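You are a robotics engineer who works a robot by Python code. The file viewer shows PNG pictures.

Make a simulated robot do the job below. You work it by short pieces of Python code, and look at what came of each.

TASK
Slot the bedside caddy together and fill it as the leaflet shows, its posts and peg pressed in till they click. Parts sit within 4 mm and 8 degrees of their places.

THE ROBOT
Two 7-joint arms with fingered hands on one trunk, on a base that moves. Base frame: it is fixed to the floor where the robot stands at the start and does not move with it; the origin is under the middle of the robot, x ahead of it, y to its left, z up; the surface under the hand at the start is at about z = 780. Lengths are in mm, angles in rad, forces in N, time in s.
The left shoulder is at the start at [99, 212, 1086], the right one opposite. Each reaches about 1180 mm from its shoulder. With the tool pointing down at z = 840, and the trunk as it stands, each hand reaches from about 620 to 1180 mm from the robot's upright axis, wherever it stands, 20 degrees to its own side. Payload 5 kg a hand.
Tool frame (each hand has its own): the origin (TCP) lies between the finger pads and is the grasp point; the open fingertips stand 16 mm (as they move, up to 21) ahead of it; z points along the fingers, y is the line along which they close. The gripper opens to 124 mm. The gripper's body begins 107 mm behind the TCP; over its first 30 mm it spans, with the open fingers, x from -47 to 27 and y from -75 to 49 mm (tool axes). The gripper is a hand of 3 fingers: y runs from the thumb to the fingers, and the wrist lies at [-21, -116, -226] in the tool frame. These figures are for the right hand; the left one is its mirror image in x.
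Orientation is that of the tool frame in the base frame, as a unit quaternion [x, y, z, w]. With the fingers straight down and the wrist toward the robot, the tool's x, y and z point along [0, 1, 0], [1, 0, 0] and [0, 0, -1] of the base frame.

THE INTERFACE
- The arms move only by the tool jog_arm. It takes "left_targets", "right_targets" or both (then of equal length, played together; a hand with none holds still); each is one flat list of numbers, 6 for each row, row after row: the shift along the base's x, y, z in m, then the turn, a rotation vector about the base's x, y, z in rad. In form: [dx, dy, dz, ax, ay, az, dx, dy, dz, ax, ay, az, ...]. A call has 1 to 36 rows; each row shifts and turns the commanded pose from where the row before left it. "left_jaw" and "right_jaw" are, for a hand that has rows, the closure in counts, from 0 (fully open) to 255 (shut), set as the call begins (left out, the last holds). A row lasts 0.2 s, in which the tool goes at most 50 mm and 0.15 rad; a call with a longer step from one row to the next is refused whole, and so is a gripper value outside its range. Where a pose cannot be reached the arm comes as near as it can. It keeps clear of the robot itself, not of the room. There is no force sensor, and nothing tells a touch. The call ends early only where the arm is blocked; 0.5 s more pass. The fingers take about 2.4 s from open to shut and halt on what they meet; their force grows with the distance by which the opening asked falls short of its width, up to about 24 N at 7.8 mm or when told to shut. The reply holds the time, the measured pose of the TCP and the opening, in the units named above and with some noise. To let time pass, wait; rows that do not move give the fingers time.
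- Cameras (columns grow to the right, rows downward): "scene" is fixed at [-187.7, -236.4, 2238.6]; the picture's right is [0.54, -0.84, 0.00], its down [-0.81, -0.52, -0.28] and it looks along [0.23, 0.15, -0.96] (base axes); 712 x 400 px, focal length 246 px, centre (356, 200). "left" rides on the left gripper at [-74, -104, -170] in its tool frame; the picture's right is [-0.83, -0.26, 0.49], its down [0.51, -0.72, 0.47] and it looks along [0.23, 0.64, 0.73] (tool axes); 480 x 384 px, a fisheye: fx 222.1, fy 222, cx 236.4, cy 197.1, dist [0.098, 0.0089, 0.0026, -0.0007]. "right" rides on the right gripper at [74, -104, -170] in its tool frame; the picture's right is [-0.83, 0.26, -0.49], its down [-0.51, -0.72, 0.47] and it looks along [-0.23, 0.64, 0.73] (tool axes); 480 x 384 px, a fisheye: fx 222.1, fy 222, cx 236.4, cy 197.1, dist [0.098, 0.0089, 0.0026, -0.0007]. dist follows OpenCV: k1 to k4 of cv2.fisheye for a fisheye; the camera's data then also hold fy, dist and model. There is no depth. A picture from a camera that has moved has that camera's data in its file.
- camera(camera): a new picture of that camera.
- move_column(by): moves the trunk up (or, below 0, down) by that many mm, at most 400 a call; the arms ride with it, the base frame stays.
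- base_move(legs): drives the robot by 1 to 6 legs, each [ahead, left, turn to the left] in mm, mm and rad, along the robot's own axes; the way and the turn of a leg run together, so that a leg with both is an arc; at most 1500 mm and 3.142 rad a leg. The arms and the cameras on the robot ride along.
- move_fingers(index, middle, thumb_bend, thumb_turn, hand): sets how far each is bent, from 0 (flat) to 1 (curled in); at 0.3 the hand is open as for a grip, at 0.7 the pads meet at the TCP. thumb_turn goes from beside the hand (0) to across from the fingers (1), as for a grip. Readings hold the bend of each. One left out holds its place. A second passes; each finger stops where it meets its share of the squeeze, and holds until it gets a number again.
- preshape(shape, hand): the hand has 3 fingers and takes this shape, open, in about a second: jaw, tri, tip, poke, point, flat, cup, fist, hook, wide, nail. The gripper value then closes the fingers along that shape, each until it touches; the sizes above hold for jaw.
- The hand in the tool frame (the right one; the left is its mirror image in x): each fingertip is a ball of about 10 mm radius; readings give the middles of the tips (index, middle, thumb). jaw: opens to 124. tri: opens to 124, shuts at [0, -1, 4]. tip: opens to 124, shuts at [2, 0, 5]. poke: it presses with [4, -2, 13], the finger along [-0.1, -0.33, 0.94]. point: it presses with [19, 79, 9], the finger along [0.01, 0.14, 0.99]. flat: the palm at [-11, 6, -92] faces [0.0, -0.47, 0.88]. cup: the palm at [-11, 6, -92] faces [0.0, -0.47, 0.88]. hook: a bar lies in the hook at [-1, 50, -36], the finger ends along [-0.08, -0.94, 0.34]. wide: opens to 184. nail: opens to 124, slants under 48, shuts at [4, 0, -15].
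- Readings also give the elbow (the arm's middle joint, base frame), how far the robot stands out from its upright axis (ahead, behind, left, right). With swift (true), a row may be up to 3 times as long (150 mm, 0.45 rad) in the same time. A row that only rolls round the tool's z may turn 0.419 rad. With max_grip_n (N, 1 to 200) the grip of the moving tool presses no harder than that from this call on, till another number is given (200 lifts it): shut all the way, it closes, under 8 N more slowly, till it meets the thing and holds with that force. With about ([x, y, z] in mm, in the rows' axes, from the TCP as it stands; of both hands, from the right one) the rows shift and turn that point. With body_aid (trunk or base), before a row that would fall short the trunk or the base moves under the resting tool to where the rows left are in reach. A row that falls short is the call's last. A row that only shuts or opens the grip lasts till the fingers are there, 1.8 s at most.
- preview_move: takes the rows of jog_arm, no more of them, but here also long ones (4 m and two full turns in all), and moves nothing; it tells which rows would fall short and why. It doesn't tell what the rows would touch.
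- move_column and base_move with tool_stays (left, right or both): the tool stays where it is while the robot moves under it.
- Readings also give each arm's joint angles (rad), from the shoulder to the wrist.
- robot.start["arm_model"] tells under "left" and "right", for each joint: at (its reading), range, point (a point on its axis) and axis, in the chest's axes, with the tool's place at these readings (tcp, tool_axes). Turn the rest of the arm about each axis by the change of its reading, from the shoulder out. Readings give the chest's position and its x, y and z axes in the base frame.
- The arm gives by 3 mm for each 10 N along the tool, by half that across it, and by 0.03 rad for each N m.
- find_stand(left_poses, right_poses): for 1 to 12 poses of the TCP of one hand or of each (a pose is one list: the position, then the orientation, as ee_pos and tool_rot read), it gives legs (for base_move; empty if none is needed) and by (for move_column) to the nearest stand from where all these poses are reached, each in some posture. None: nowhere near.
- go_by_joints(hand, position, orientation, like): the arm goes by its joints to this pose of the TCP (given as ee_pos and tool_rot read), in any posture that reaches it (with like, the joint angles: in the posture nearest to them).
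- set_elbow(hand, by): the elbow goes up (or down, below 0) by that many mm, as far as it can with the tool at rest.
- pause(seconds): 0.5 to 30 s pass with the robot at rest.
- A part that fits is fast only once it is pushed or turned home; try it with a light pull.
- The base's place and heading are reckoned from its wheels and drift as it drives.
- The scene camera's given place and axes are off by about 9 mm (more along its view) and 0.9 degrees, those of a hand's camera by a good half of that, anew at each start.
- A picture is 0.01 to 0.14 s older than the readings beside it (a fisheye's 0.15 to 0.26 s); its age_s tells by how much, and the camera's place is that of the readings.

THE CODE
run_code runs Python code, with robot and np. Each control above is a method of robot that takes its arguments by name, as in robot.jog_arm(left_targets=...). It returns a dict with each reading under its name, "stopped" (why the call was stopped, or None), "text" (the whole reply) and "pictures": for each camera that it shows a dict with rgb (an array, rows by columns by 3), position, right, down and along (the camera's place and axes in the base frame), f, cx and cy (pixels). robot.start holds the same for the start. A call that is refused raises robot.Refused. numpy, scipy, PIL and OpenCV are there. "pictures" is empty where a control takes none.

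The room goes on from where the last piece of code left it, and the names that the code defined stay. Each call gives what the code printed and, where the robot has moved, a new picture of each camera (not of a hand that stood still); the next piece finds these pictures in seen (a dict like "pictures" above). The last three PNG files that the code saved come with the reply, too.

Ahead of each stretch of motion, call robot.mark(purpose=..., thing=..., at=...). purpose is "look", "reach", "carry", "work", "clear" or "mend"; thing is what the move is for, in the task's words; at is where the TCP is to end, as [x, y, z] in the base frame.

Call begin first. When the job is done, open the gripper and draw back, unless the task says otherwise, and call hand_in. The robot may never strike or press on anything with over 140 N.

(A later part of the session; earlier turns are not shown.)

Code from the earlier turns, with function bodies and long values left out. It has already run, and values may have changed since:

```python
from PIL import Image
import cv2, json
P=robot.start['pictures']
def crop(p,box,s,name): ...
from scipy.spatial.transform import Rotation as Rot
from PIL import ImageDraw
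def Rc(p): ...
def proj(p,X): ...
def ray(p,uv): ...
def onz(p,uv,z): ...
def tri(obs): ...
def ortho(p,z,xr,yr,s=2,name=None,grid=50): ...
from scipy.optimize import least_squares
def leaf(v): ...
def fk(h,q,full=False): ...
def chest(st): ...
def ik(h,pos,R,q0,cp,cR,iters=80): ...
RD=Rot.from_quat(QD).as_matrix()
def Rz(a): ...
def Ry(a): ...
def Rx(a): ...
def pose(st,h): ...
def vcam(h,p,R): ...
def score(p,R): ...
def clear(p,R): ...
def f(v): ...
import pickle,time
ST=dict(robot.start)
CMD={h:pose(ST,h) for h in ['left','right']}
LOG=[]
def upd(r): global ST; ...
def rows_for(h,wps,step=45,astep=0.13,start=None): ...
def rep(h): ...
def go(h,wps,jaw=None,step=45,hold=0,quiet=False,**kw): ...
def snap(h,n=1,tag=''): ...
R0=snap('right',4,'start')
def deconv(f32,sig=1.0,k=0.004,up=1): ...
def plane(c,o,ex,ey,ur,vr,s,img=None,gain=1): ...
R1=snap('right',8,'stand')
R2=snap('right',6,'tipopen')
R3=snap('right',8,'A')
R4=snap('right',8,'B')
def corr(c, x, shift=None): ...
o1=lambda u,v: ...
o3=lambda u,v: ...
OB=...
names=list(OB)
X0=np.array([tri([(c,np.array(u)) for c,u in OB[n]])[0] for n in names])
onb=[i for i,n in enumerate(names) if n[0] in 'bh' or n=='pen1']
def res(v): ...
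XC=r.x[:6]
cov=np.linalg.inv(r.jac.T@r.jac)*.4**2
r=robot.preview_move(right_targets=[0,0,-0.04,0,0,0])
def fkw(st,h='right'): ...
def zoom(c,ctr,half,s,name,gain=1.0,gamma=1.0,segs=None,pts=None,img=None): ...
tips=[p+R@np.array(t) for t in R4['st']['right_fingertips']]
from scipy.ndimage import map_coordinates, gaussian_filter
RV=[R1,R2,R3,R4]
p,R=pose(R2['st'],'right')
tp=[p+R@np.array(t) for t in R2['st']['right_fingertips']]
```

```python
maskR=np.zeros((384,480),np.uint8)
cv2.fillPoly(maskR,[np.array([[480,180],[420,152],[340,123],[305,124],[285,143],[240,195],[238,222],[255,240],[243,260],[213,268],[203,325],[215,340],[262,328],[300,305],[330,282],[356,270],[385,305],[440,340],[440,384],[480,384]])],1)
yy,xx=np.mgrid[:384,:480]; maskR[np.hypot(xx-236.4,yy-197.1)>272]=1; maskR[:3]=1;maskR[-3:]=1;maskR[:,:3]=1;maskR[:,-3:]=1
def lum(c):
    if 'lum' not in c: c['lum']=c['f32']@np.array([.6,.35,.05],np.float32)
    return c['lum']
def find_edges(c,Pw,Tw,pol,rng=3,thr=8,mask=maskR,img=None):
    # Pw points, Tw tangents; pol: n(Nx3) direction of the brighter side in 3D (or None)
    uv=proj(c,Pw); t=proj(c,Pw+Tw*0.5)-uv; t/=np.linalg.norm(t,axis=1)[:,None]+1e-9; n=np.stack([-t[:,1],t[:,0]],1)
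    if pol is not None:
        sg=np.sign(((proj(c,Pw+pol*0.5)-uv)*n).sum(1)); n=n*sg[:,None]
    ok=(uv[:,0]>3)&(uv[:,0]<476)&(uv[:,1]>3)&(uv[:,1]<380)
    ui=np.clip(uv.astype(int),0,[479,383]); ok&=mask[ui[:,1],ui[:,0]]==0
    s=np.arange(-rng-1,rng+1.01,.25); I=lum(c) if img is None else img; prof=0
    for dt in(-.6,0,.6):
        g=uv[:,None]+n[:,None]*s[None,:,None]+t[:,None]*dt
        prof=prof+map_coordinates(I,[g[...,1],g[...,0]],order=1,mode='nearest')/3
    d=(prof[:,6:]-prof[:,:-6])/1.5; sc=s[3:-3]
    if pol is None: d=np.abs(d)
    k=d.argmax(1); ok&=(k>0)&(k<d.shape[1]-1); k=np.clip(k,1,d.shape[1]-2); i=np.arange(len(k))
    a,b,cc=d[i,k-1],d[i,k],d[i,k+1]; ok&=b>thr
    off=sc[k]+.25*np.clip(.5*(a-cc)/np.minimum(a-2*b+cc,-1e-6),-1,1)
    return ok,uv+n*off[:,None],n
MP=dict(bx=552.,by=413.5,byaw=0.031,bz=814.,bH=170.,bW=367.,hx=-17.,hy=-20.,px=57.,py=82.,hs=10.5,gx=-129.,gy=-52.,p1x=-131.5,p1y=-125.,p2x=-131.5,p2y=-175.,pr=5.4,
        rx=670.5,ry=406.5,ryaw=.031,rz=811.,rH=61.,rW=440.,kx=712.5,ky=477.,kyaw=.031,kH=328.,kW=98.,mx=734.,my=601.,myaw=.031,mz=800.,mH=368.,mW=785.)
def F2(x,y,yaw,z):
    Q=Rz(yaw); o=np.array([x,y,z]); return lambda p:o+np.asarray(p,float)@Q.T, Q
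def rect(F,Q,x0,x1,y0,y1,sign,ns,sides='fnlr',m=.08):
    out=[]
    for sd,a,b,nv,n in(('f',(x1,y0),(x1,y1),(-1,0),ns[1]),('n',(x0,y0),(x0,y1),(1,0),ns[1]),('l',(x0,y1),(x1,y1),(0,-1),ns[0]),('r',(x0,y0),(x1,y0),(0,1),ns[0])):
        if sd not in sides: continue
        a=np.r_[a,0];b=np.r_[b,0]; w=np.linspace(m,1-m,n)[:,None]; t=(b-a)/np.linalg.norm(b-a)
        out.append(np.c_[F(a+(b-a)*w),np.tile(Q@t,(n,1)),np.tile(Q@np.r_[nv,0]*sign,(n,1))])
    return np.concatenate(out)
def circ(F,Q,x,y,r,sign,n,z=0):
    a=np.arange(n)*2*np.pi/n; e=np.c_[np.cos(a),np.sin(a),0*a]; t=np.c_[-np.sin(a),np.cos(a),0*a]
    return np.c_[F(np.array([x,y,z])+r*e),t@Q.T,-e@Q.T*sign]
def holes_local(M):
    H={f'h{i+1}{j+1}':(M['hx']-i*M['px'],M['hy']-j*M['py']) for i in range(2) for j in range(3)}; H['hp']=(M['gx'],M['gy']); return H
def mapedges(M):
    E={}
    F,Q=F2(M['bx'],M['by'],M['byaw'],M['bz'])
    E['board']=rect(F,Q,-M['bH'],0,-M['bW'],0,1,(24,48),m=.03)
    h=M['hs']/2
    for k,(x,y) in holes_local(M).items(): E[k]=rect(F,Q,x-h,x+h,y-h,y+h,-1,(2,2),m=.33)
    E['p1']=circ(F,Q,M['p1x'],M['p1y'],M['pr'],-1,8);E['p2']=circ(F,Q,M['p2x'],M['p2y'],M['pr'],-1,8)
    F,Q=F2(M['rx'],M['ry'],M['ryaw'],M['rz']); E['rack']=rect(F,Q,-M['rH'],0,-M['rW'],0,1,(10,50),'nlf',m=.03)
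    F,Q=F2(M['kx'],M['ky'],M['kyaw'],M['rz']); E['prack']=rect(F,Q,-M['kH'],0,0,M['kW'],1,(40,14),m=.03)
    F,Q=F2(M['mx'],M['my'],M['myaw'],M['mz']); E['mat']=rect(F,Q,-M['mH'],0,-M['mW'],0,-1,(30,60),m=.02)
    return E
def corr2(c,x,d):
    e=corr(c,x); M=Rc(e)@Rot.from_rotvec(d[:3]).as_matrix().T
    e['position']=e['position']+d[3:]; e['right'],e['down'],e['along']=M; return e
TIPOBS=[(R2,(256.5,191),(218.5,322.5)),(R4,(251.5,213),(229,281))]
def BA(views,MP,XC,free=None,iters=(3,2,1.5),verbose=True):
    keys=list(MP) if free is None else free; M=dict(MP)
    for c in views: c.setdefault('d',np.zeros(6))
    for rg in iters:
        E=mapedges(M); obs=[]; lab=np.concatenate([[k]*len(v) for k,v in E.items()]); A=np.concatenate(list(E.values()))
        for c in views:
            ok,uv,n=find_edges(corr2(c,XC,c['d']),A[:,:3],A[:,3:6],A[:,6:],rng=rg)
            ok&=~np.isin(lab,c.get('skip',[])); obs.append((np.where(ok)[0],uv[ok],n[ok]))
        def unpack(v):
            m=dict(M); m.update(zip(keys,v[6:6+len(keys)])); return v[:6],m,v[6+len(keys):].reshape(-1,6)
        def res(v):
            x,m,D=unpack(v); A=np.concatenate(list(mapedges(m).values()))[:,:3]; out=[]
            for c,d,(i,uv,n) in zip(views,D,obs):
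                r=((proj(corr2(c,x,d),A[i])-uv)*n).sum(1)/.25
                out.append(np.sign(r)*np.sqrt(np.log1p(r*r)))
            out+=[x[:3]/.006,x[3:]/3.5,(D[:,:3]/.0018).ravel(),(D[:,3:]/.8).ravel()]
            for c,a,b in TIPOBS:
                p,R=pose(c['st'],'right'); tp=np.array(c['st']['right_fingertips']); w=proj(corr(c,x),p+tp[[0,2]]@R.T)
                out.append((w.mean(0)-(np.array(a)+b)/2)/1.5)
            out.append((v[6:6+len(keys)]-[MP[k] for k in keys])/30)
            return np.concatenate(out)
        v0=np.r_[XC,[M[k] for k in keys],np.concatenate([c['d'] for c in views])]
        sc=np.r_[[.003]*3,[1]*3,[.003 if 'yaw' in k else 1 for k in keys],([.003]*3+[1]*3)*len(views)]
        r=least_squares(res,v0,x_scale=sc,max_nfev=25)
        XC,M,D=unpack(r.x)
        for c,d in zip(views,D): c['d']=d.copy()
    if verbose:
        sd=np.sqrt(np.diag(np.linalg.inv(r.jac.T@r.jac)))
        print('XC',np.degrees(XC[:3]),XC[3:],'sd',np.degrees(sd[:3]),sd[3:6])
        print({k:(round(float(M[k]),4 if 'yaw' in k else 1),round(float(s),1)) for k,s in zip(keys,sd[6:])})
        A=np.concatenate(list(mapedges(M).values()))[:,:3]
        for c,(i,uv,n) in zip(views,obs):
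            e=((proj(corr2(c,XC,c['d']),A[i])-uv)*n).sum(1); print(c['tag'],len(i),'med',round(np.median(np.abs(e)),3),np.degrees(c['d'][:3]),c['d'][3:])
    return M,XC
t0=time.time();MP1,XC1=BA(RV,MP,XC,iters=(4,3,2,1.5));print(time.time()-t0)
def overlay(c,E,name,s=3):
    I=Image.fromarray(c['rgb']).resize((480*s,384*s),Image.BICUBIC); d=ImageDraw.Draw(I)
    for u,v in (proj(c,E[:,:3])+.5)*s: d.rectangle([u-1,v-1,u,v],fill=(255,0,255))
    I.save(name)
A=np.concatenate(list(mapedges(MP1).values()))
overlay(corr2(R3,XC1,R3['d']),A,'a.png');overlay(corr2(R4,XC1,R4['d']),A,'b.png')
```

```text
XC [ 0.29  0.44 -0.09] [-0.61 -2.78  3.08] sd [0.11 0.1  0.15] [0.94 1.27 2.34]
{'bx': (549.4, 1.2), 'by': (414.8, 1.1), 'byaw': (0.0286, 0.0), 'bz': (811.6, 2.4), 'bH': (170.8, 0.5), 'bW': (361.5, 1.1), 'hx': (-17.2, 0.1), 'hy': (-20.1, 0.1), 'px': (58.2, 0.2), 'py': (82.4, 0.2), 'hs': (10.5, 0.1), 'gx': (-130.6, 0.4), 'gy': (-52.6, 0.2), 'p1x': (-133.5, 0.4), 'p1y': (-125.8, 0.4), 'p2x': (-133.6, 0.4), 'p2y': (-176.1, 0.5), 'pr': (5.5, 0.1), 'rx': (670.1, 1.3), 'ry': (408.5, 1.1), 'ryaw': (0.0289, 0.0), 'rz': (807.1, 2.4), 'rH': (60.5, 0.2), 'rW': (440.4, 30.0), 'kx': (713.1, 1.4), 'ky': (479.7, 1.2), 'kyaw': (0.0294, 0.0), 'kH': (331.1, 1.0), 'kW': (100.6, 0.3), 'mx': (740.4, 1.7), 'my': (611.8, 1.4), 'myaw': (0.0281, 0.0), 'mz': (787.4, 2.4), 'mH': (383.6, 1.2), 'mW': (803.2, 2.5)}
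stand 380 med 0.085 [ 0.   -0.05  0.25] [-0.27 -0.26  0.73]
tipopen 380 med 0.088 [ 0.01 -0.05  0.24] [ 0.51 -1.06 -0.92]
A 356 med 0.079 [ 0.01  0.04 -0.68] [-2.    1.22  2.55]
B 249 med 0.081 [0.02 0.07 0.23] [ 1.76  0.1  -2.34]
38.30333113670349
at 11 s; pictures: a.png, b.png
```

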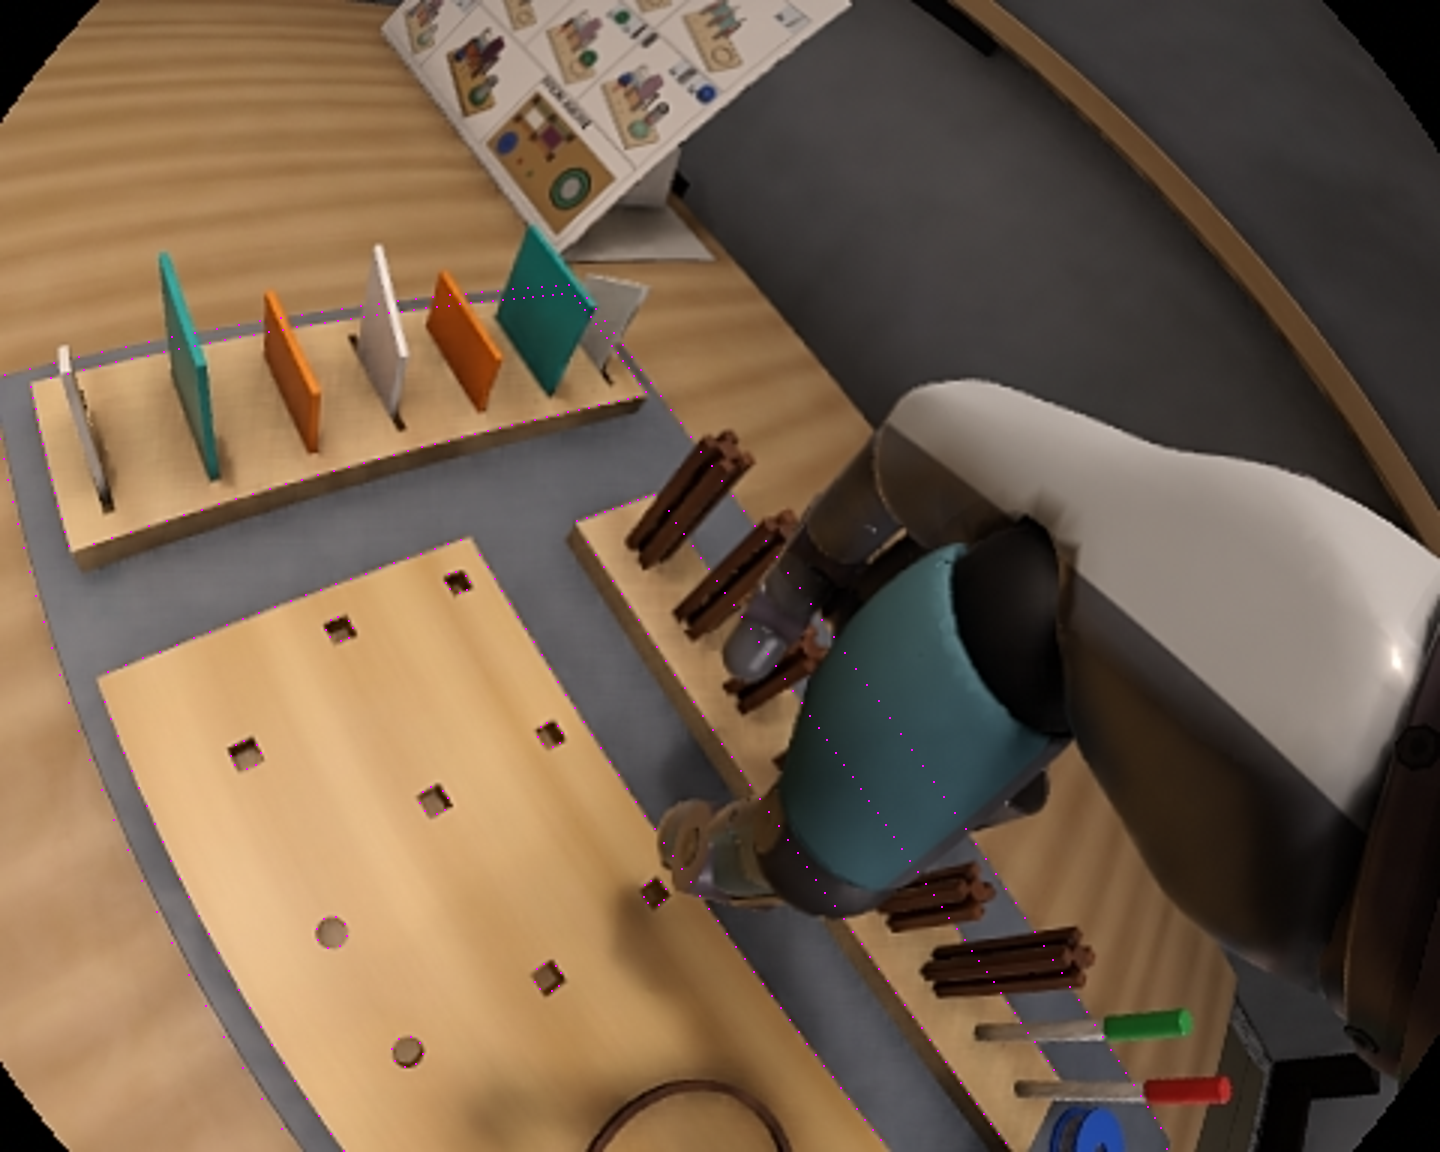

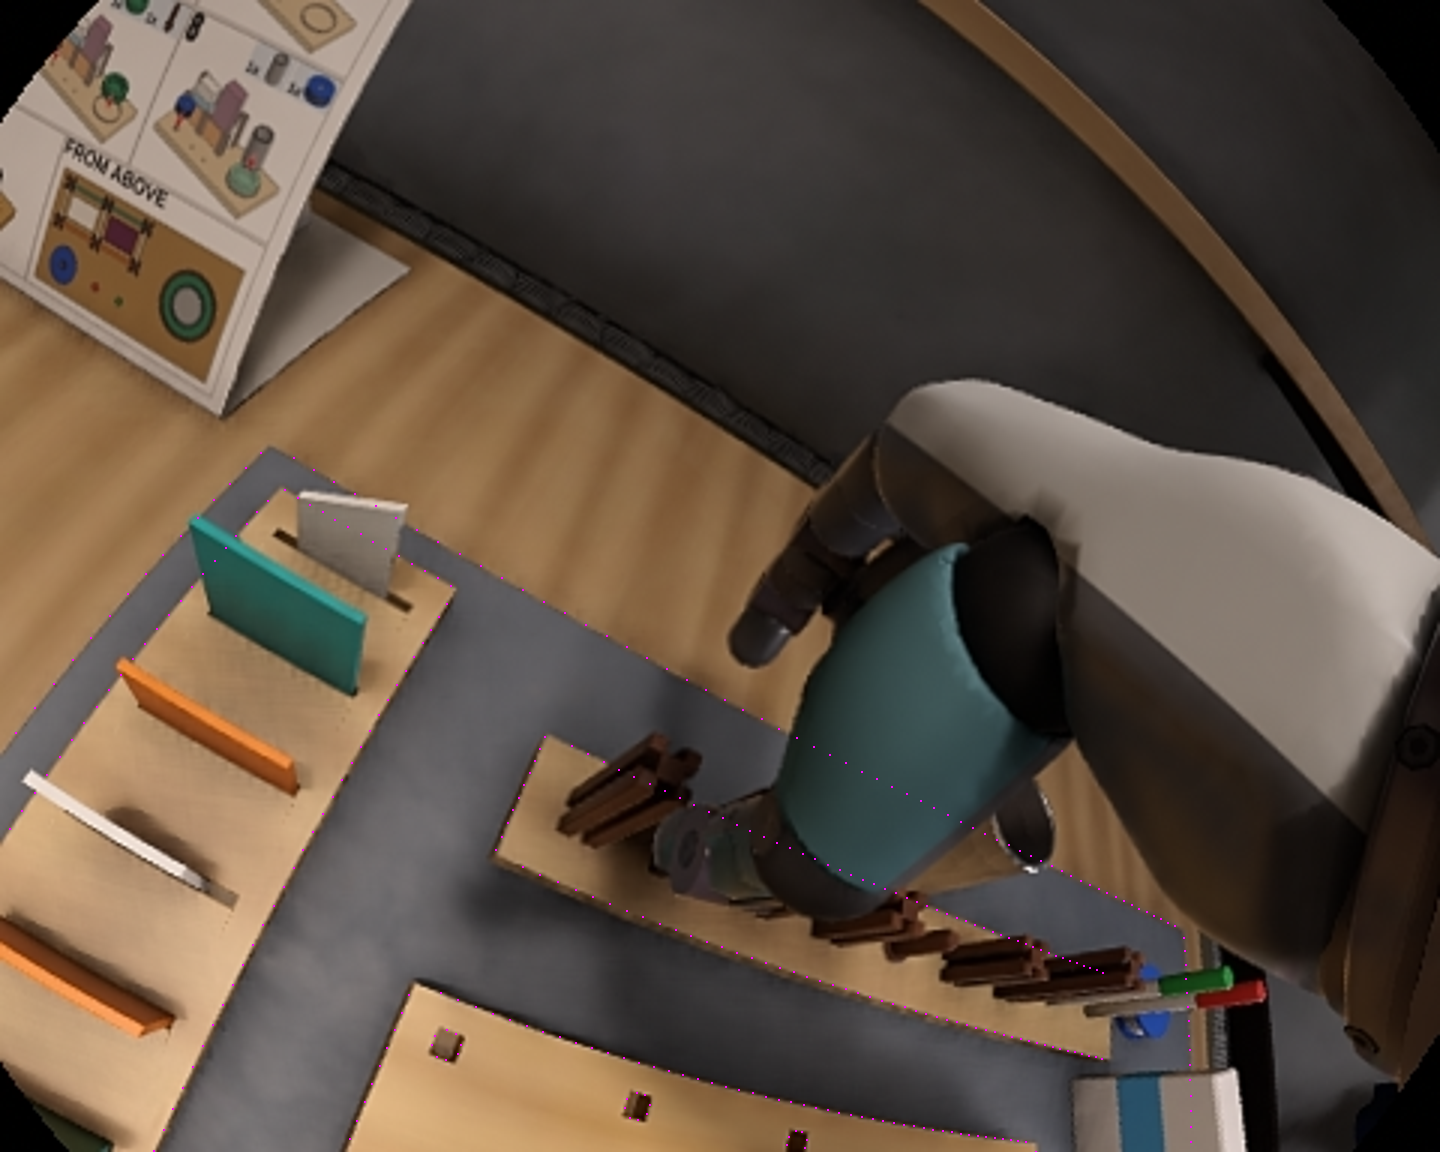

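```python
import inspect
# given mount, averaged over readings
ts=[];Rs=[]
for c in [R0,R1,R2,R3,R4]:
    p,R=pose(c['st'],'right'); ts.append(R.T@(c['position']-p)); Rs.append(Rc(c)@R)
MT=np.mean(ts,0); MR=Rot.from_matrix(Rs).mean().as_matrix(); print(MT,MR)
def BA2(views,MP,XC,fixed=(),iters=(2,1.5),ps=1.5,rs=.005,verbose=True):
    keys=[k for k in MP if k not in fixed]; M=dict(MP)
    for c in views: c.setdefault('d',np.zeros(6))
    for rg in iters:
        E=mapedges(M); obs=[]; lab=np.concatenate([[k]*len(v) for k,v in E.items()]); A=np.concatenate(list(E.values()))
        for c in views:
            ok,uv,n=find_edges(corr2(c,XC,c['d']),A[:,:3],A[:,3:6],A[:,6:],rng=rg)
            ok&=~np.isin(lab,c.get('skip',[])); obs.append((np.where(ok)[0],uv[ok],n[ok]))
        def unpack(v):
            m=dict(M); m.update(zip(keys,v[6:6+len(keys)])); return v[:6],m,v[6+len(keys):].reshape(-1,6)
        cache={}
        def res(v):
            x,m,D=unpack(v); kk=v[6:6+len(keys)].tobytes()
            if kk not in cache: cache[kk]=np.concatenate(list(mapedges(m).values()))[:,:3]
            A=cache[kk]; out=[]
            for c,d,(i,uv,n) in zip(views,D,obs):
                r=((proj(corr2(c,x,d),A[i])-uv)*n).sum(1)/.2
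                out.append(np.sign(r)*np.sqrt(np.log1p(r*r)))
            out+=[x[:3]/.006,x[3:]/3.5,(D[:,:3]/rs).ravel(),(D[:,3:]/ps).ravel()]
            for c,a,b in TIPOBS:
                tp=np.array(c['st']['right_fingertips']); cc=dict(c); cc['position']=MT; cc['right'],cc['down'],cc['along']=MR
                w=proj(corr(cc,x),tp[[0,2]]); out.append((w.mean(0)-(np.array(a)+b)/2)/1.2)
            out.append((v[6:6+len(keys)]-[MP[k] for k in keys])/30)
            return np.concatenate(out)
        v0=np.r_[XC,[M[k] for k in keys],np.concatenate([c['d'] for c in views])]
        sc=np.r_[[.003]*3,[1]*3,[.003 if 'yaw' in k else 1 for k in keys],([.003]*3+[1]*3)*len(views)]
        r=least_squares(res,v0,x_scale=sc,max_nfev=20)
        XC,M,D=unpack(r.x)
        for c,d in zip(views,D): c['d']=d.copy()
    if verbose:
        sd=np.sqrt(np.diag(np.linalg.inv(r.jac.T@r.jac)))
        print('XC',np.degrees(XC[:3]),XC[3:],'sd',np.degrees(sd[:3]),sd[3:6])
        print({k:round(float(M[k]),4 if 'yaw' in k else 1) for k in M})
        A=np.concatenate(list(mapedges(M).values()))[:,:3]
        for c,(i,uv,n) in zip(views,obs):
            e=((proj(corr2(c,XC,c['d']),A[i])-uv)*n).sum(1); print(c['tag'],len(i),'med',round(np.median(np.abs(e)),3),np.degrees(c['d'][:3]),c['d'][3:])
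    return M,XC
m=dict(MP1); m.update(px=58.,py=82.,rW=450.)
MAP,XC=BA2(RV,m,XC1,fixed=('px','py','rW'))
def V(c): return corr2(c,XC,c['d'])
def mount():
    M=Rot.from_rotvec(XC[:3]).as_matrix()@MR; return MT+MR.T@XC[3:],M
def vtcp(c):
    v=V(c); t,M=mount(); R=Rc(v).T@M; return v['position']-R@t,R
print(mount()); 
for c in RV:
    p,R=vtcp(c); pm,Rm=pose(c['st'],'right'); print(c['tag'],p,p-pm,np.degrees(Rot.from_matrix(R@Rm.T).as_rotvec()))
# generic silhouette fit
BE=[(0,1),(1,3),(3,2),(2,0),(4,5),(5,7),(7,6),(6,4),(0,4),(1,5),(2,6),(3,7)]
def box(x0,x1,y0,y1,z0,z1): return (np.array([[x,y,z] for z in(z0,z1) for y in(y0,y1) for x in(x0,x1)],float),BE)
def cyl(r0,r1,z0,z1,n=24):
    a=np.arange(n)*2*np.pi/n; v=np.r_[np.c_[r0*np.cos(a),r0*np.sin(a),a*0+z0],np.c_[r1*np.cos(a),r1*np.sin(a),a*0+z1]]
    return (v,[(i,(i+1)%n) for i in range(n)]+[(n+i,n+(i+1)%n) for i in range(n)]+[(i,n+i) for i in range(n)])
def post_shape(h,w=20,g=7):
    a=w/2;b=g/2
    return [box(*sorted((sx*a,sx*b)),*sorted((sy*a,sy*b)),0,h) for sx in(-1,1) for sy in(-1,1)]+[box(-4,4,-4,4,0,h)]
def Tm(q): return Rz(q.get('yaw',0))@Rot.from_rotvec([q.get('ax',0),q.get('ay',0),0]).as_matrix() if False else Rot.from_rotvec([q.get('ax',0),q.get('ay',0),0]).as_matrix()@Rz(q.get('yaw',0))
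def place(shape,q):
    R=Tm(q); o=np.array([q['x'],q['y'],q['z']]); return [(o+v@R.T,e) for v,e in shape]
def raster(c,parts,S=6):
    im=np.zeros((384*S,480*S),np.uint8)
    for v,e in parts:
        pts=np.concatenate([np.linspace(v[a],v[b],6) for a,b in e]); w=(proj(c,pts)+.5)*S-.5
        cv2.fillConvexPoly(im,cv2.convexHull(np.round(w*8).astype(np.int32)),1,shift=3)
    return im
def sil_samples(c,parts,sp=2.5,occl=None,S=6):
    im=raster(c,parts,S); idx=[]
    for k,(v,e) in enumerate(parts):
        for a,b in e:
            L=np.linalg.norm(v[a]-v[b]); n=max(1,int(L/sp))
            idx+=[(k,a,b,(j+.5)/n) for j in range(n)]
    idx=np.array(idx); Pw,Tw=samp(parts,idx)
    uv=proj(c,Pw); t=proj(c,Pw+Tw*.5)-uv; t/=np.linalg.norm(t,axis=1)[:,None]+1e-9; n=np.c_[-t[:,1],t[:,0]]
    def at(im,w):
        w=np.clip(np.round((w+.5)*S-.5).astype(int),0,[480*S-1,384*S-1]); return im[w[:,1],w[:,0]]>0
    a1,a2=at(im,uv+n*.45),at(im,uv-n*.45); b1,b2=at(im,uv+n*1.6),at(im,uv-n*1.6)
    ok=(a1!=a2)&(b1==a1)&(b2==a2); n=n*np.where(a1,-1,1)[:,None]
    if occl is not None:
        oc=cv2.dilate(raster(c,occl,S),np.ones((2*S+1,2*S+1),np.uint8)); ok&=~at(oc,uv)
    return idx[ok],uv[ok],t[ok],n[ok]
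def samp(parts,idx):
    off=np.r_[0,np.cumsum([len(v) for v,e in parts])]; Vv=np.concatenate([v for v,e in parts]); k=idx[:,0].astype(int)
    A=Vv[off[k]+idx[:,1].astype(int)];B=Vv[off[k]+idx[:,2].astype(int)]; T=B-A
    return A+T*idx[:,3:4],T/np.linalg.norm(T,axis=1)[:,None]
def search(I,uv,t,n,rng,thr,mask,absd=False):
    ok=(uv[:,0]>3)&(uv[:,0]<476)&(uv[:,1]>3)&(uv[:,1]<380); ui=np.clip(uv.astype(int),0,[479,383]); ok&=mask[ui[:,1],ui[:,0]]==0
    s=np.arange(-rng-1,rng+1.01,.25); Is=[I] if I.ndim==2 else [I[...,k] for k in range(3)]; ds=[]
    for J in Is:
        prof=0
        for dt in(-.5,0,.5):
            g=uv[:,None]+n[:,None]*s[None,:,None]+t[:,None]*dt; prof=prof+map_coordinates(J,[g[...,1],g[...,0]],order=1,mode='nearest')/3
        ds.append((prof[:,6:]-prof[:,:-6])/1.5)
    d=ds[0] if I.ndim==2 else np.sqrt(sum(x*x for x in ds)/3); sc=s[3:-3]
    k=d.argmax(1); ok&=(k>0)&(k<d.shape[1]-1); k=np.clip(k,1,d.shape[1]-2); i=np.arange(len(k))
    a,b,cc=d[i,k-1],d[i,k],d[i,k+1]; ok&=b>thr
    return ok,uv+n*(sc[k]+.25*np.clip(.5*(a-cc)/np.minimum(a-2*b+cc,-1e-6),-1,1))[:,None]
def fit(views,fn,q0,sig,img=None,iters=(3,2,1.5,1.25),thr=5,mask=None,occl=None,verbose=True):
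    # img(c): picture that is darker inside the object (or colour picture: any contrast)
    keys=list(sig); q=dict(q0); img=img or lum
    for rg in iters:
        parts=fn(q); obs=[]
        for c in views:
            v=V(c); idx,uv,t,n=sil_samples(v,parts,occl=occl); ok,w=search(img(c),uv,t,n,rg,thr,c.get('mask',maskR) if mask is None else mask); obs.append((v,idx[ok],w[ok],n[ok]))
        def res(x):
            qq=dict(q); qq.update(zip(keys,x)); parts=fn(qq); out=[]
            for v,idx,w,n in obs:
                if len(idx)==0: continue
                r=((proj(v,samp(parts,idx)[0])-w)*n).sum(1)/(.3*max(1,rg-.5)); out.append(np.sign(r)*np.sqrt(np.log1p(r*r)))
            out.append([(qq[k]-q0[k])/sig[k] for k in keys]); return np.concatenate(out)
        r=least_squares(res,[q[k] for k in keys],x_scale=[sig[k] for k in keys],max_nfev=30,diff_step=None); q.update(zip(keys,map(float,r.x)))
    sd=np.sqrt(np.diag(np.linalg.inv(r.jac.T@r.jac))); parts=fn(q)
    e=[np.abs(((proj(v,samp(parts,idx)[0])-w)*n).sum(1)) for v,idx,w,n in obs if len(idx)]
    ang=lambda k:k in('yaw','ax','ay')
    if verbose: print(' '.join(f"{k}={np.degrees(q[k]) if ang(k) else q[k]:.2f}({np.degrees(s) if ang(k) else s:.2f})" for k,s in zip(keys,sd)),'| n',[len(x) for x in e],'med',[round(float(np.median(x)),2) for x in e])
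    return q
def segs(parts): return [(v[a],v[b]) for v,e in parts for a,b in e]
def postfn(q): return place(post_shape(q['h'],q['w'],q['g']),q)
FR,QR=F2(MAP['rx'],MAP['ry'],MAP['ryaw'],MAP['rz'])
RP=[]
for j,h in [(0,90),(1,90),(2,52),(3,52),(5,52),(6,90)]:
    p=FR([-30,-35-48*j,0]); q=dict(x=p[0],y=p[1],z=p[2],yaw=MAP['ryaw'],ax=0,ay=0,h=h,w=20,g=7)
    if j==0: q=fit(RV,postfn,q,dict(x=5,y=5,h=8),iters=(5,4,3,2)); q=fit(RV,postfn,q,dict(x=5,y=5,h=8,w=2,g=2,yaw=.05,ax=.02,ay=.02))
    RP.append(q)
S=sum([segs(postfn(q)) for q in RP],[])
zoom(V(R3),(290,240),100,7,'a.png',1.3,.7,segs=S);zoom(V(R4),(222,260),45,12,'b.png',1.3,.7,segs=S)
```

```text
[  73.7  -103.94 -170.28] [[-0.83  0.26 -0.49]
 [-0.51 -0.72  0.47]
 [-0.23  0.64  0.73]]
XC [ 0.29  0.37 -0.08] [-0.7  -1.26  2.93] sd [0.17 0.17 0.21] [0.92 1.31 2.79]
{'bx': 547.8, 'by': 413.9, 'byaw': 0.0286, 'bz': 812.5, 'bH': 170.1, 'bW': 359.8, 'hx': -17.1, 'hy': -20.0, 'px': 58.0, 'py': 82.0, 'hs': 10.5, 'gx': -130.1, 'gy': -52.4, 'p1x': -133.0, 'p1y': -125.2, 'p2x': -133.2, 'p2y': -175.4, 'pr': 5.5, 'rx': 668.0, 'ry': 407.7, 'ryaw': 0.029, 'rz': 808.0, 'rH': 60.3, 'rW': 450.0, 'kx': 710.7, 'ky': 478.6, 'kyaw': 0.0294, 'kH': 329.7, 'kW': 100.1, 'mx': 737.8, 'my': 610.0, 'myaw': 0.0282, 'mz': 788.5, 'mH': 382.0, 'mW': 799.3}
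stand 379 med 0.08 [ 0.07 -0.05  0.27] [ 0.14 -0.57  0.31]
tipopen 378 med 0.091 [ 0.09 -0.06  0.27] [ 0.88 -1.51 -1.46]
A 355 med 0.071 [ 0.    0.07 -0.69] [-2.67  2.34  3.08]
B 247 med 0.078 [0.07 0.16 0.26] [ 1.68 -0.23 -1.94]
(array([  74.25, -101.34, -168.38]), array([[-0.83,  0.27, -0.49],
       [-0.51, -0.73,  0.47],
       [-0.23,  0.63,  0.74]]))
stand [ 390.31  336.44 1092.1 ] [ 0.31 -0.16 -0.6 ] [ 0.09 -0.19  0.33]
tipopen [ 390.54  336.1  1091.93] [ 0.44 -0.4  -1.27] [ 0.05 -0.07  0.32]
A [541.54 272.77 916.81] [-2.26  0.97  3.91] [-0.05  0.08 -0.71]
B [646.54 371.56 927.98] [ 1.84  0.66 -2.92] [0.2  0.22 0.36]
x=638.79(0.11) y=376.70(0.05) h=90.20(0.27) | n [177, 176, 112, 83] med [0.12, 0.13, 0.24, 0.24]
x=638.73(0.11) y=376.81(0.06) h=90.26(0.22) w=19.64(0.05) g=5.77(0.17) yaw=1.81(0.27) ax=0.07(0.06) ay=0.11(0.13) | n [168, 164, 110, 79] med [0.11, 0.1, 0.1, 0.11]
at 11 s; pictures: a.png, b.png
```

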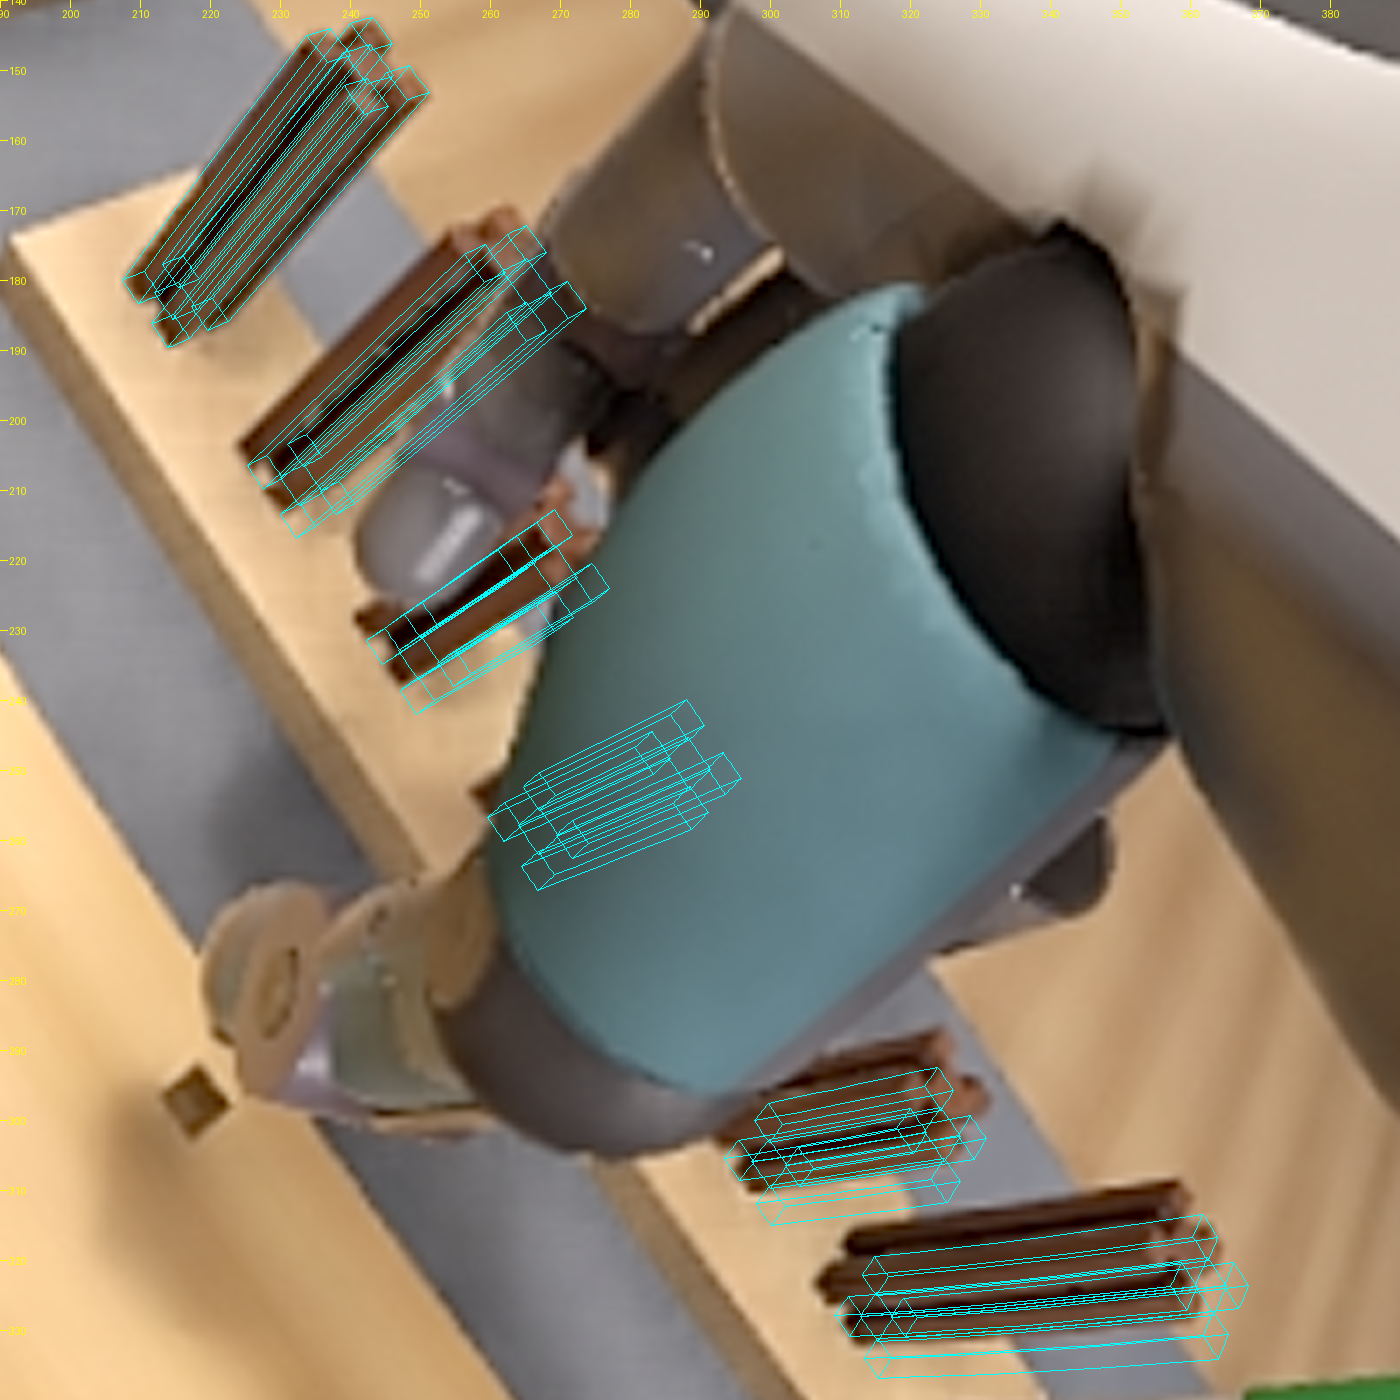

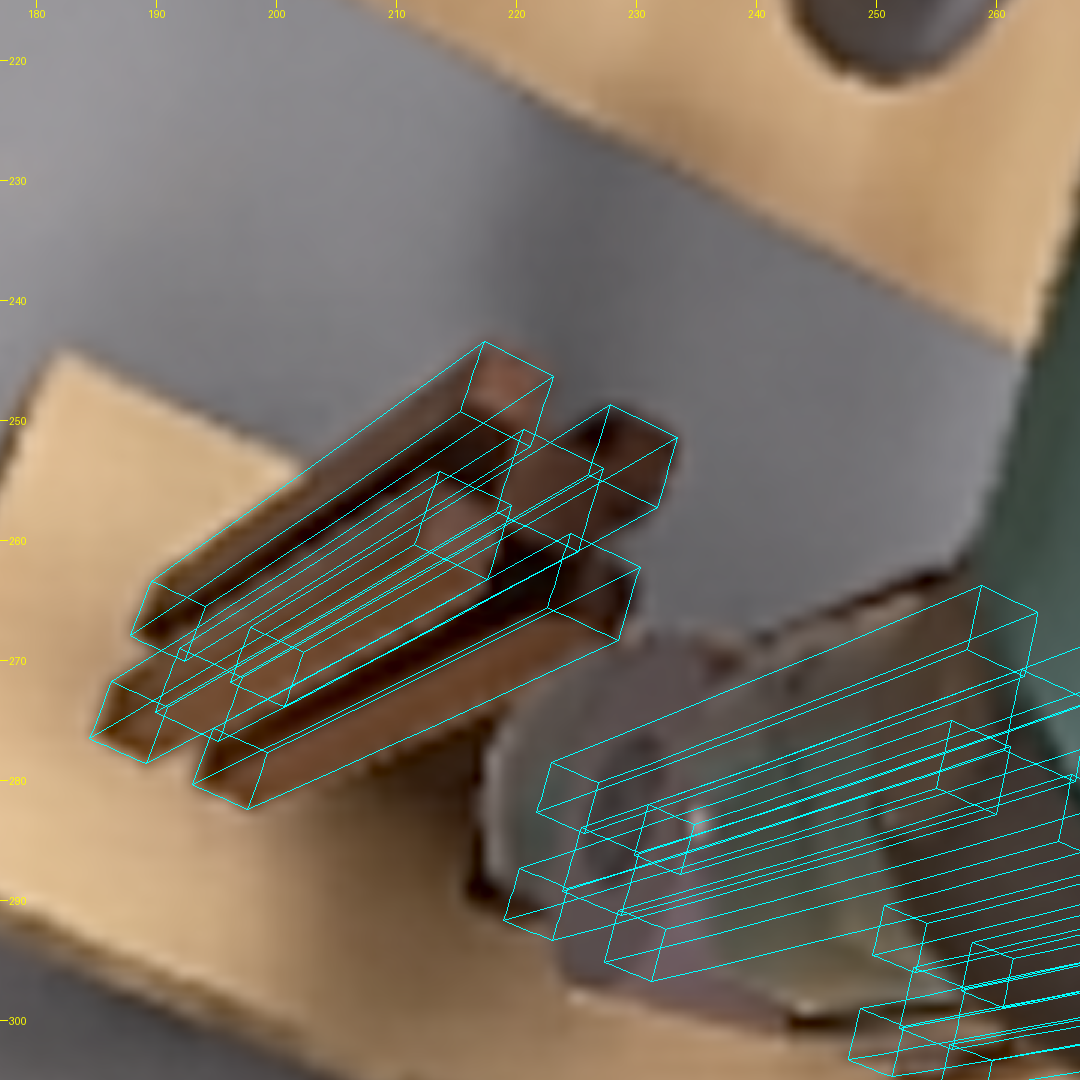

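```python
for i,(j,h) in enumerate([(0,90),(1,90),(2,52),(3,52),(5,52),(6,90)]):
    p=FR([-30,-30-47.5*j,0]); q=dict(x=p[0],y=p[1],z=p[2],yaw=MAP['ryaw'],ax=0,ay=0,h=h,w=19.7,g=5.8)
    RP[i]=fit(RV,postfn,q,dict(x=3,y=3,h=4),iters=(3,2,1.5,1.25))
MAPA=np.concatenate(list(mapedges(MAP).values())); MAPL=np.concatenate([[k]*len(v) for k,v in mapedges(MAP).items()])
SKIP=[]; DL=R4['d'].copy()
def loc(c,d0=None,verbose=True,use=None,occl=None):
    global DL
    best=None
    for dinit in ([DL,np.zeros(6)] if d0 is None else [d0]):
      d=dinit.copy()
      for rg in (5,3,2,1.5,1.25):
        v=corr2(c,XC,d); ok,uv,n=find_edges(v,MAPA[:,:3],MAPA[:,3:6],MAPA[:,6:],rng=rg,mask=c.get('mask',maskR)); ok&=~np.isin(MAPL,SKIP)
        if use is not None: ok&=np.isin(MAPL,use)
        if occl is not None:
            oc=cv2.dilate(raster(v,occl,2),np.ones((7,7),np.uint8)); w=np.clip((proj(v,MAPA[:,:3])*2+.5).astype(int),0,[959,767]); ok&=oc[w[:,1],w[:,0]]==0
        Pw=MAPA[ok,:3];uv=uv[ok];n=n[ok]; s=.2*max(1,rg-.5)
        def res(d):
            r=((proj(corr2(c,XC,d),Pw)-uv)*n).sum(1)/s
            return np.r_[np.sign(r)*np.sqrt(np.log1p(r*r)),d[:3]/.006,d[3:]/2.5]
        r=least_squares(res,d,x_scale=[.003]*3+[1]*3,max_nfev=30); d=r.x
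      e=np.abs(((proj(corr2(c,XC,d),Pw)-uv)*n).sum(1)); sc=(e<.3).sum()
      if best is None or sc>best[0]: best=(sc,d,e,r)
    sc,d,e,r=best; c['d']=d; DL=d.copy(); p,R=vtcp(c); pm,Rm=pose(c['st'],'right')
    if verbose: print(f"loc n={len(e)} in={sc} med={np.median(e):.2f} TCP",p,'rot',np.degrees(Rot.from_matrix(R@RD.T).as_rotvec()),'| -cmd',p-CMD['right'][0],np.degrees(Rot.from_matrix(R@CMD['right'][1].T).as_rotvec()))
    return p,R
def look(tag='',n=4,**kw):
    c=snap('right',n,tag); c['cmd']=CMD['right']; loc(c,**kw); return c
def tocmd(c,p,R):
    # command that should bring the (visual) TCP to p,R, given picture c
    pv,Rv=vtcp(c); pc,Rk=c['cmd']; return (pc+np.array(p)-pv, R@Rv.T@Rk)
R4['cmd']=CMD['right']; YAW=MAP['byaw']; RB=Rz(YAW)@RD
q=RP[2]; robot.mark(purpose='reach',thing='short post',at=[q['x'],q['y'],853])
go('right',[tocmd(R4,[q['x'],q['y']+10,926],RB),tocmd(R4,[q['x'],q['y'],886],RB)],jaw=168)
c=look('hover s1'); print(ST['right_fingertips'])
zoom(V(c),(235,255),50,10,'a.png',1.3,.7,segs=segs(postfn(q)))
```

```text
x=638.81(0.07) y=376.76(0.03) h=90.41(0.22) | n [167, 166, 107, 80] med [0.11, 0.09, 0.12, 0.13]
x=640.42(0.15) y=329.77(0.04) h=89.95(0.33) | n [116, 113, 65] med [0.09, 0.1, 0.09]
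x=641.92(0.21) y=282.83(0.08) h=52.48(0.66) | n [60, 62, 21] med [0.16, 0.11, 0.06]
x=644.85(0.94) y=236.60(2.21) h=49.82(2.40) | n [11] med [0.13]
x=646.08(0.13) y=141.14(0.16) h=54.91(0.39) | n [30, 71] med [0.1, 0.25]
x=647.39(0.10) y=94.17(0.11) h=89.63(0.20) | n [98, 73] med [0.07, 0.17]
right t 12.1 pos [641.1 284.9 884.3] err [-2.28  3.63 -3.72] rot err(deg) [-0.04 -0.02  0.19] open 39.5 q [ 1.96  0.62 -1.16  1.64  0.87 -1.44  0.89]
loc n=220 in=211 med=0.08 TCP [640.22 284.27 886.6 ] rot [-0.09 -0.02  1.62] | -cmd [-3.16  3.   -1.42] [ 0.03 -0.04  0.35]
[[0.6, 27.9, 4.9], [-11.9, -3.9, -57.6], [0.3, -28.2, 2.4]]
at 12 s; pictures: scene, right, a.png
```

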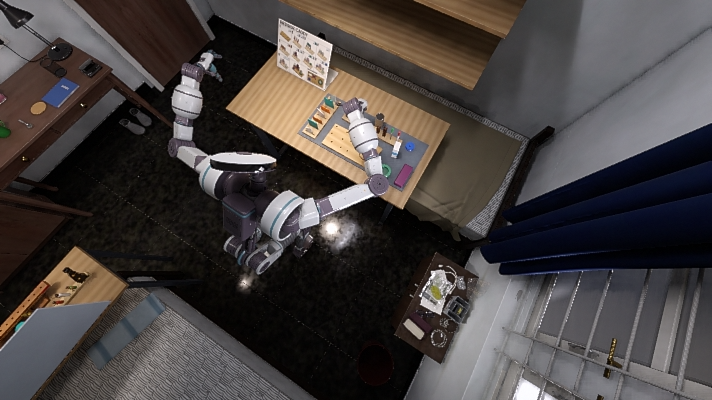

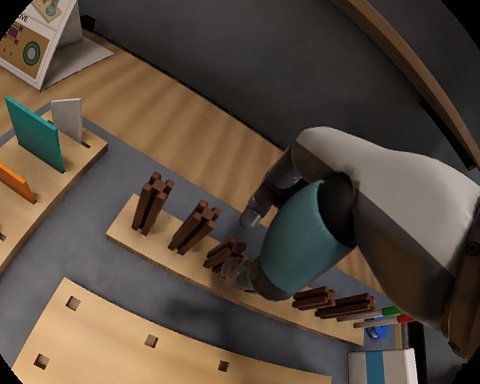

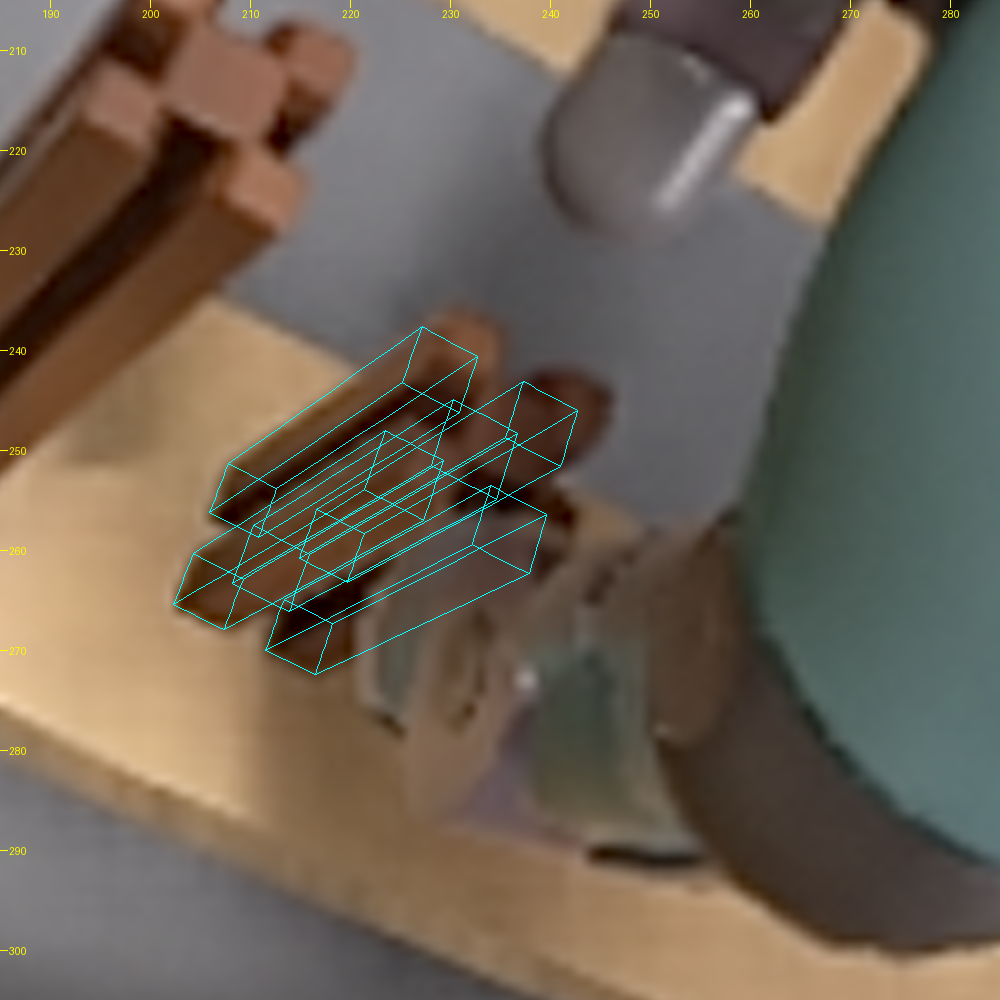

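```python
def mkmask(poly):
    m=np.zeros((384,480),np.uint8); cv2.fillPoly(m,[np.array(poly)],1)
    m[np.hypot(xx-236.4,yy-197.1)>272]=1; m[:3]=1;m[-3:]=1;m[:,:3]=1;m[:,-3:]=1; return m
mA=mkmask([[480,180],[420,152],[340,123],[305,124],[285,143],[240,205],[237,222],[247,232],[258,236],[256,254],[228,253],[219,265],[219,280],[228,292],[262,300],[295,305],[330,282],[356,270],[385,305],[440,340],[440,384],[480,384]])
c['mask']=mA
q=dict(RP[2]);q['h']=57; q=fit(RV+[c],postfn,q,dict(x=2,y=2,h=4)); RP[2]=q
for i in(3,4):
    p=FR([-30,-30-47.07*[0,1,2,3,5,6][i],0]); RP[i].update(x=p[0],y=p[1],h=q['h'])
print(RP)
tgt=[q['x'],q['y'],q['z']+q['h']-9]
go('right',[tocmd(c,tgt,RB)],step=15,hold=1)
c=look('at s1'); print(tgt)
zoom(V(c),(240,245),45,11,'a.png',1.3,.7,segs=segs(postfn(q)))
```

```text
x=641.56(0.12) y=282.88(0.07) h=60.50(0.35) | n [67, 65, 24, 50] med [0.17, 0.14, 0.08, 0.12]
[{'x': 638.809610425533, 'y': 376.756466601486, 'z': np.float64(808.0447200451503), 'yaw': np.float64(0.029032175448179855), 'ax': 0, 'ay': 0, 'h': 90.40561583784408, 'w': 19.7, 'g': 5.8}, {'x': 640.4215754414495, 'y': 329.7677169361453, 'z': np.float64(808.0447200451503), 'yaw': np.float64(0.029032175448179855), 'ax': 0, 'ay': 0, 'h': 89.95199036493108, 'w': 19.7, 'g': 5.8}, {'x': 641.5560991889789, 'y': 282.882136270252, 'z': np.float64(808.0447200451503), 'yaw': np.float64(0.029032175448179855), 'ax': 0, 'ay': 0, 'h': 60.500115014878546, 'w': 19.7, 'g': 5.8}, {'x': np.float64(642.9937298955963), 'y': np.float64(235.67540436189728), 'z': np.float64(808.0447200451503), 'yaw': np.float64(0.029032175448179855), 'ax': 0, 'ay': 0, 'h': 60.500115014878546, 'w': 19.7, 'g': 5.8}, {'x': np.float64(645.7264349699512), 'y': np.float64(141.5750753349667), 'z': np.float64(808.0447200451503), 'yaw': np.float64(0.029032175448179855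), 'ax': 0, 'ay': 0, 'h': 60.500115014878546, 'w': 19.7, 'g': 5.8}, {'x': 647.3943229247943, 'y': 94.16562928428179, 'z': np.float64(808.0447200451503), 'yaw': np.float64(0.029032175448179855), 'ax': 0, 'ay': 0, 'h': 89.6309008238094, 'w': 19.7, 'g': 5.8}]
right t 13.1 pos [644.1 279.4 859.8] err [-0.61 -0.48 -1.17] rot err(deg) [-0.13 -0.04  0.17] open 43.0 q [ 1.92  0.62 -1.17  1.64  0.85 -1.41  0.89]
loc n=201 in=189 med=0.09 TCP [644.41 280.38 857.58] rot [-0.07 -0.07  1.57] | -cmd [-0.3   0.5  -3.39] [-0.04 -0.11  0.28]
[641.5560991889789, 282.882136270252, np.float64(859.5448350600288)]
at 13 s; pictures: scene, right, a.png
```

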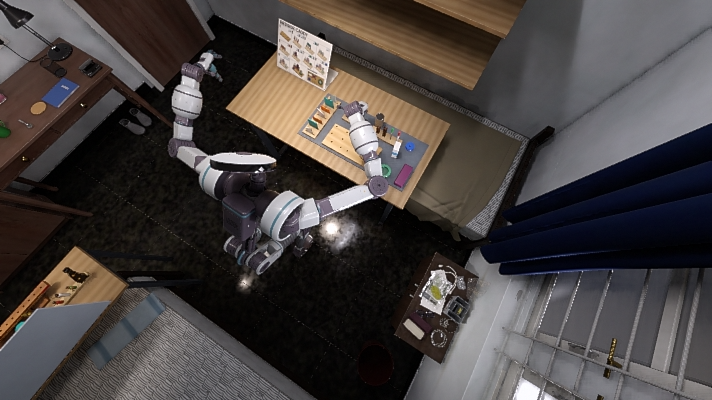

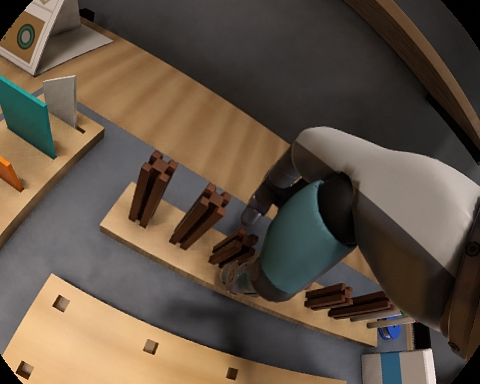

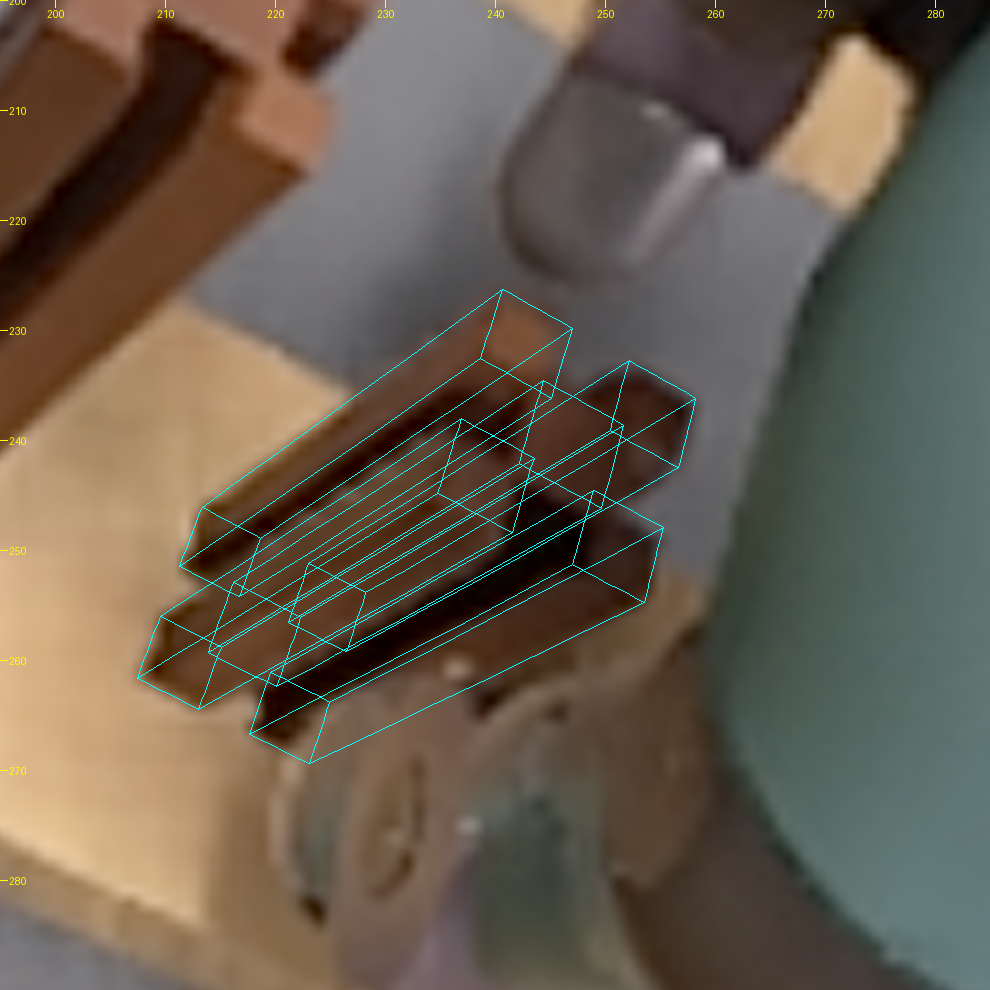

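```python
t2=[tgt[0],tgt[1]-0.3,858]
go('right',[tocmd(c,t2,RB)],hold=1)
go('right',[],jaw=255,hold=3)
c=look('grip s1'); print(ST['right_fingertips'],ST['right_bend'])
zoom(V(c),(240,245),45,11,'a.png',1.3,.7,segs=segs(postfn(q)))
zoom(V(c),(240,245),45,11,'b.png',1.5,.6)
```

```text
right t 13.6 pos [640.  282.  859.7] err [-1.86 -0.08 -1.69] rot err(deg) [-0.2  -0.11  0.11] open 43.0 q [ 1.92  0.63 -1.17  1.64  0.85 -1.41  0.9 ]
right t 16.1 pos [640.4 282.4 859.7] err [-1.46  0.32 -1.69] rot err(deg) [-0.12 -0.2   0.11] open 16.7 q [ 1.92  0.63 -1.17  1.64  0.84 -1.41  0.9 ]
loc n=203 in=185 med=0.08 TCP [641.58 281.98 857.73] rot [-0.04 -0.17  1.52] | -cmd [-0.28 -0.11 -3.65] [-0.08 -0.28  0.17]
[[3.3, 15.1, 4.4], [-13.4, -4.5, -67.6], [-0.7, -13.2, 2.2]] [0.67, 0.99, 0.66, 1.0]
at 16 s; pictures: scene, right, a.png, b.png
```

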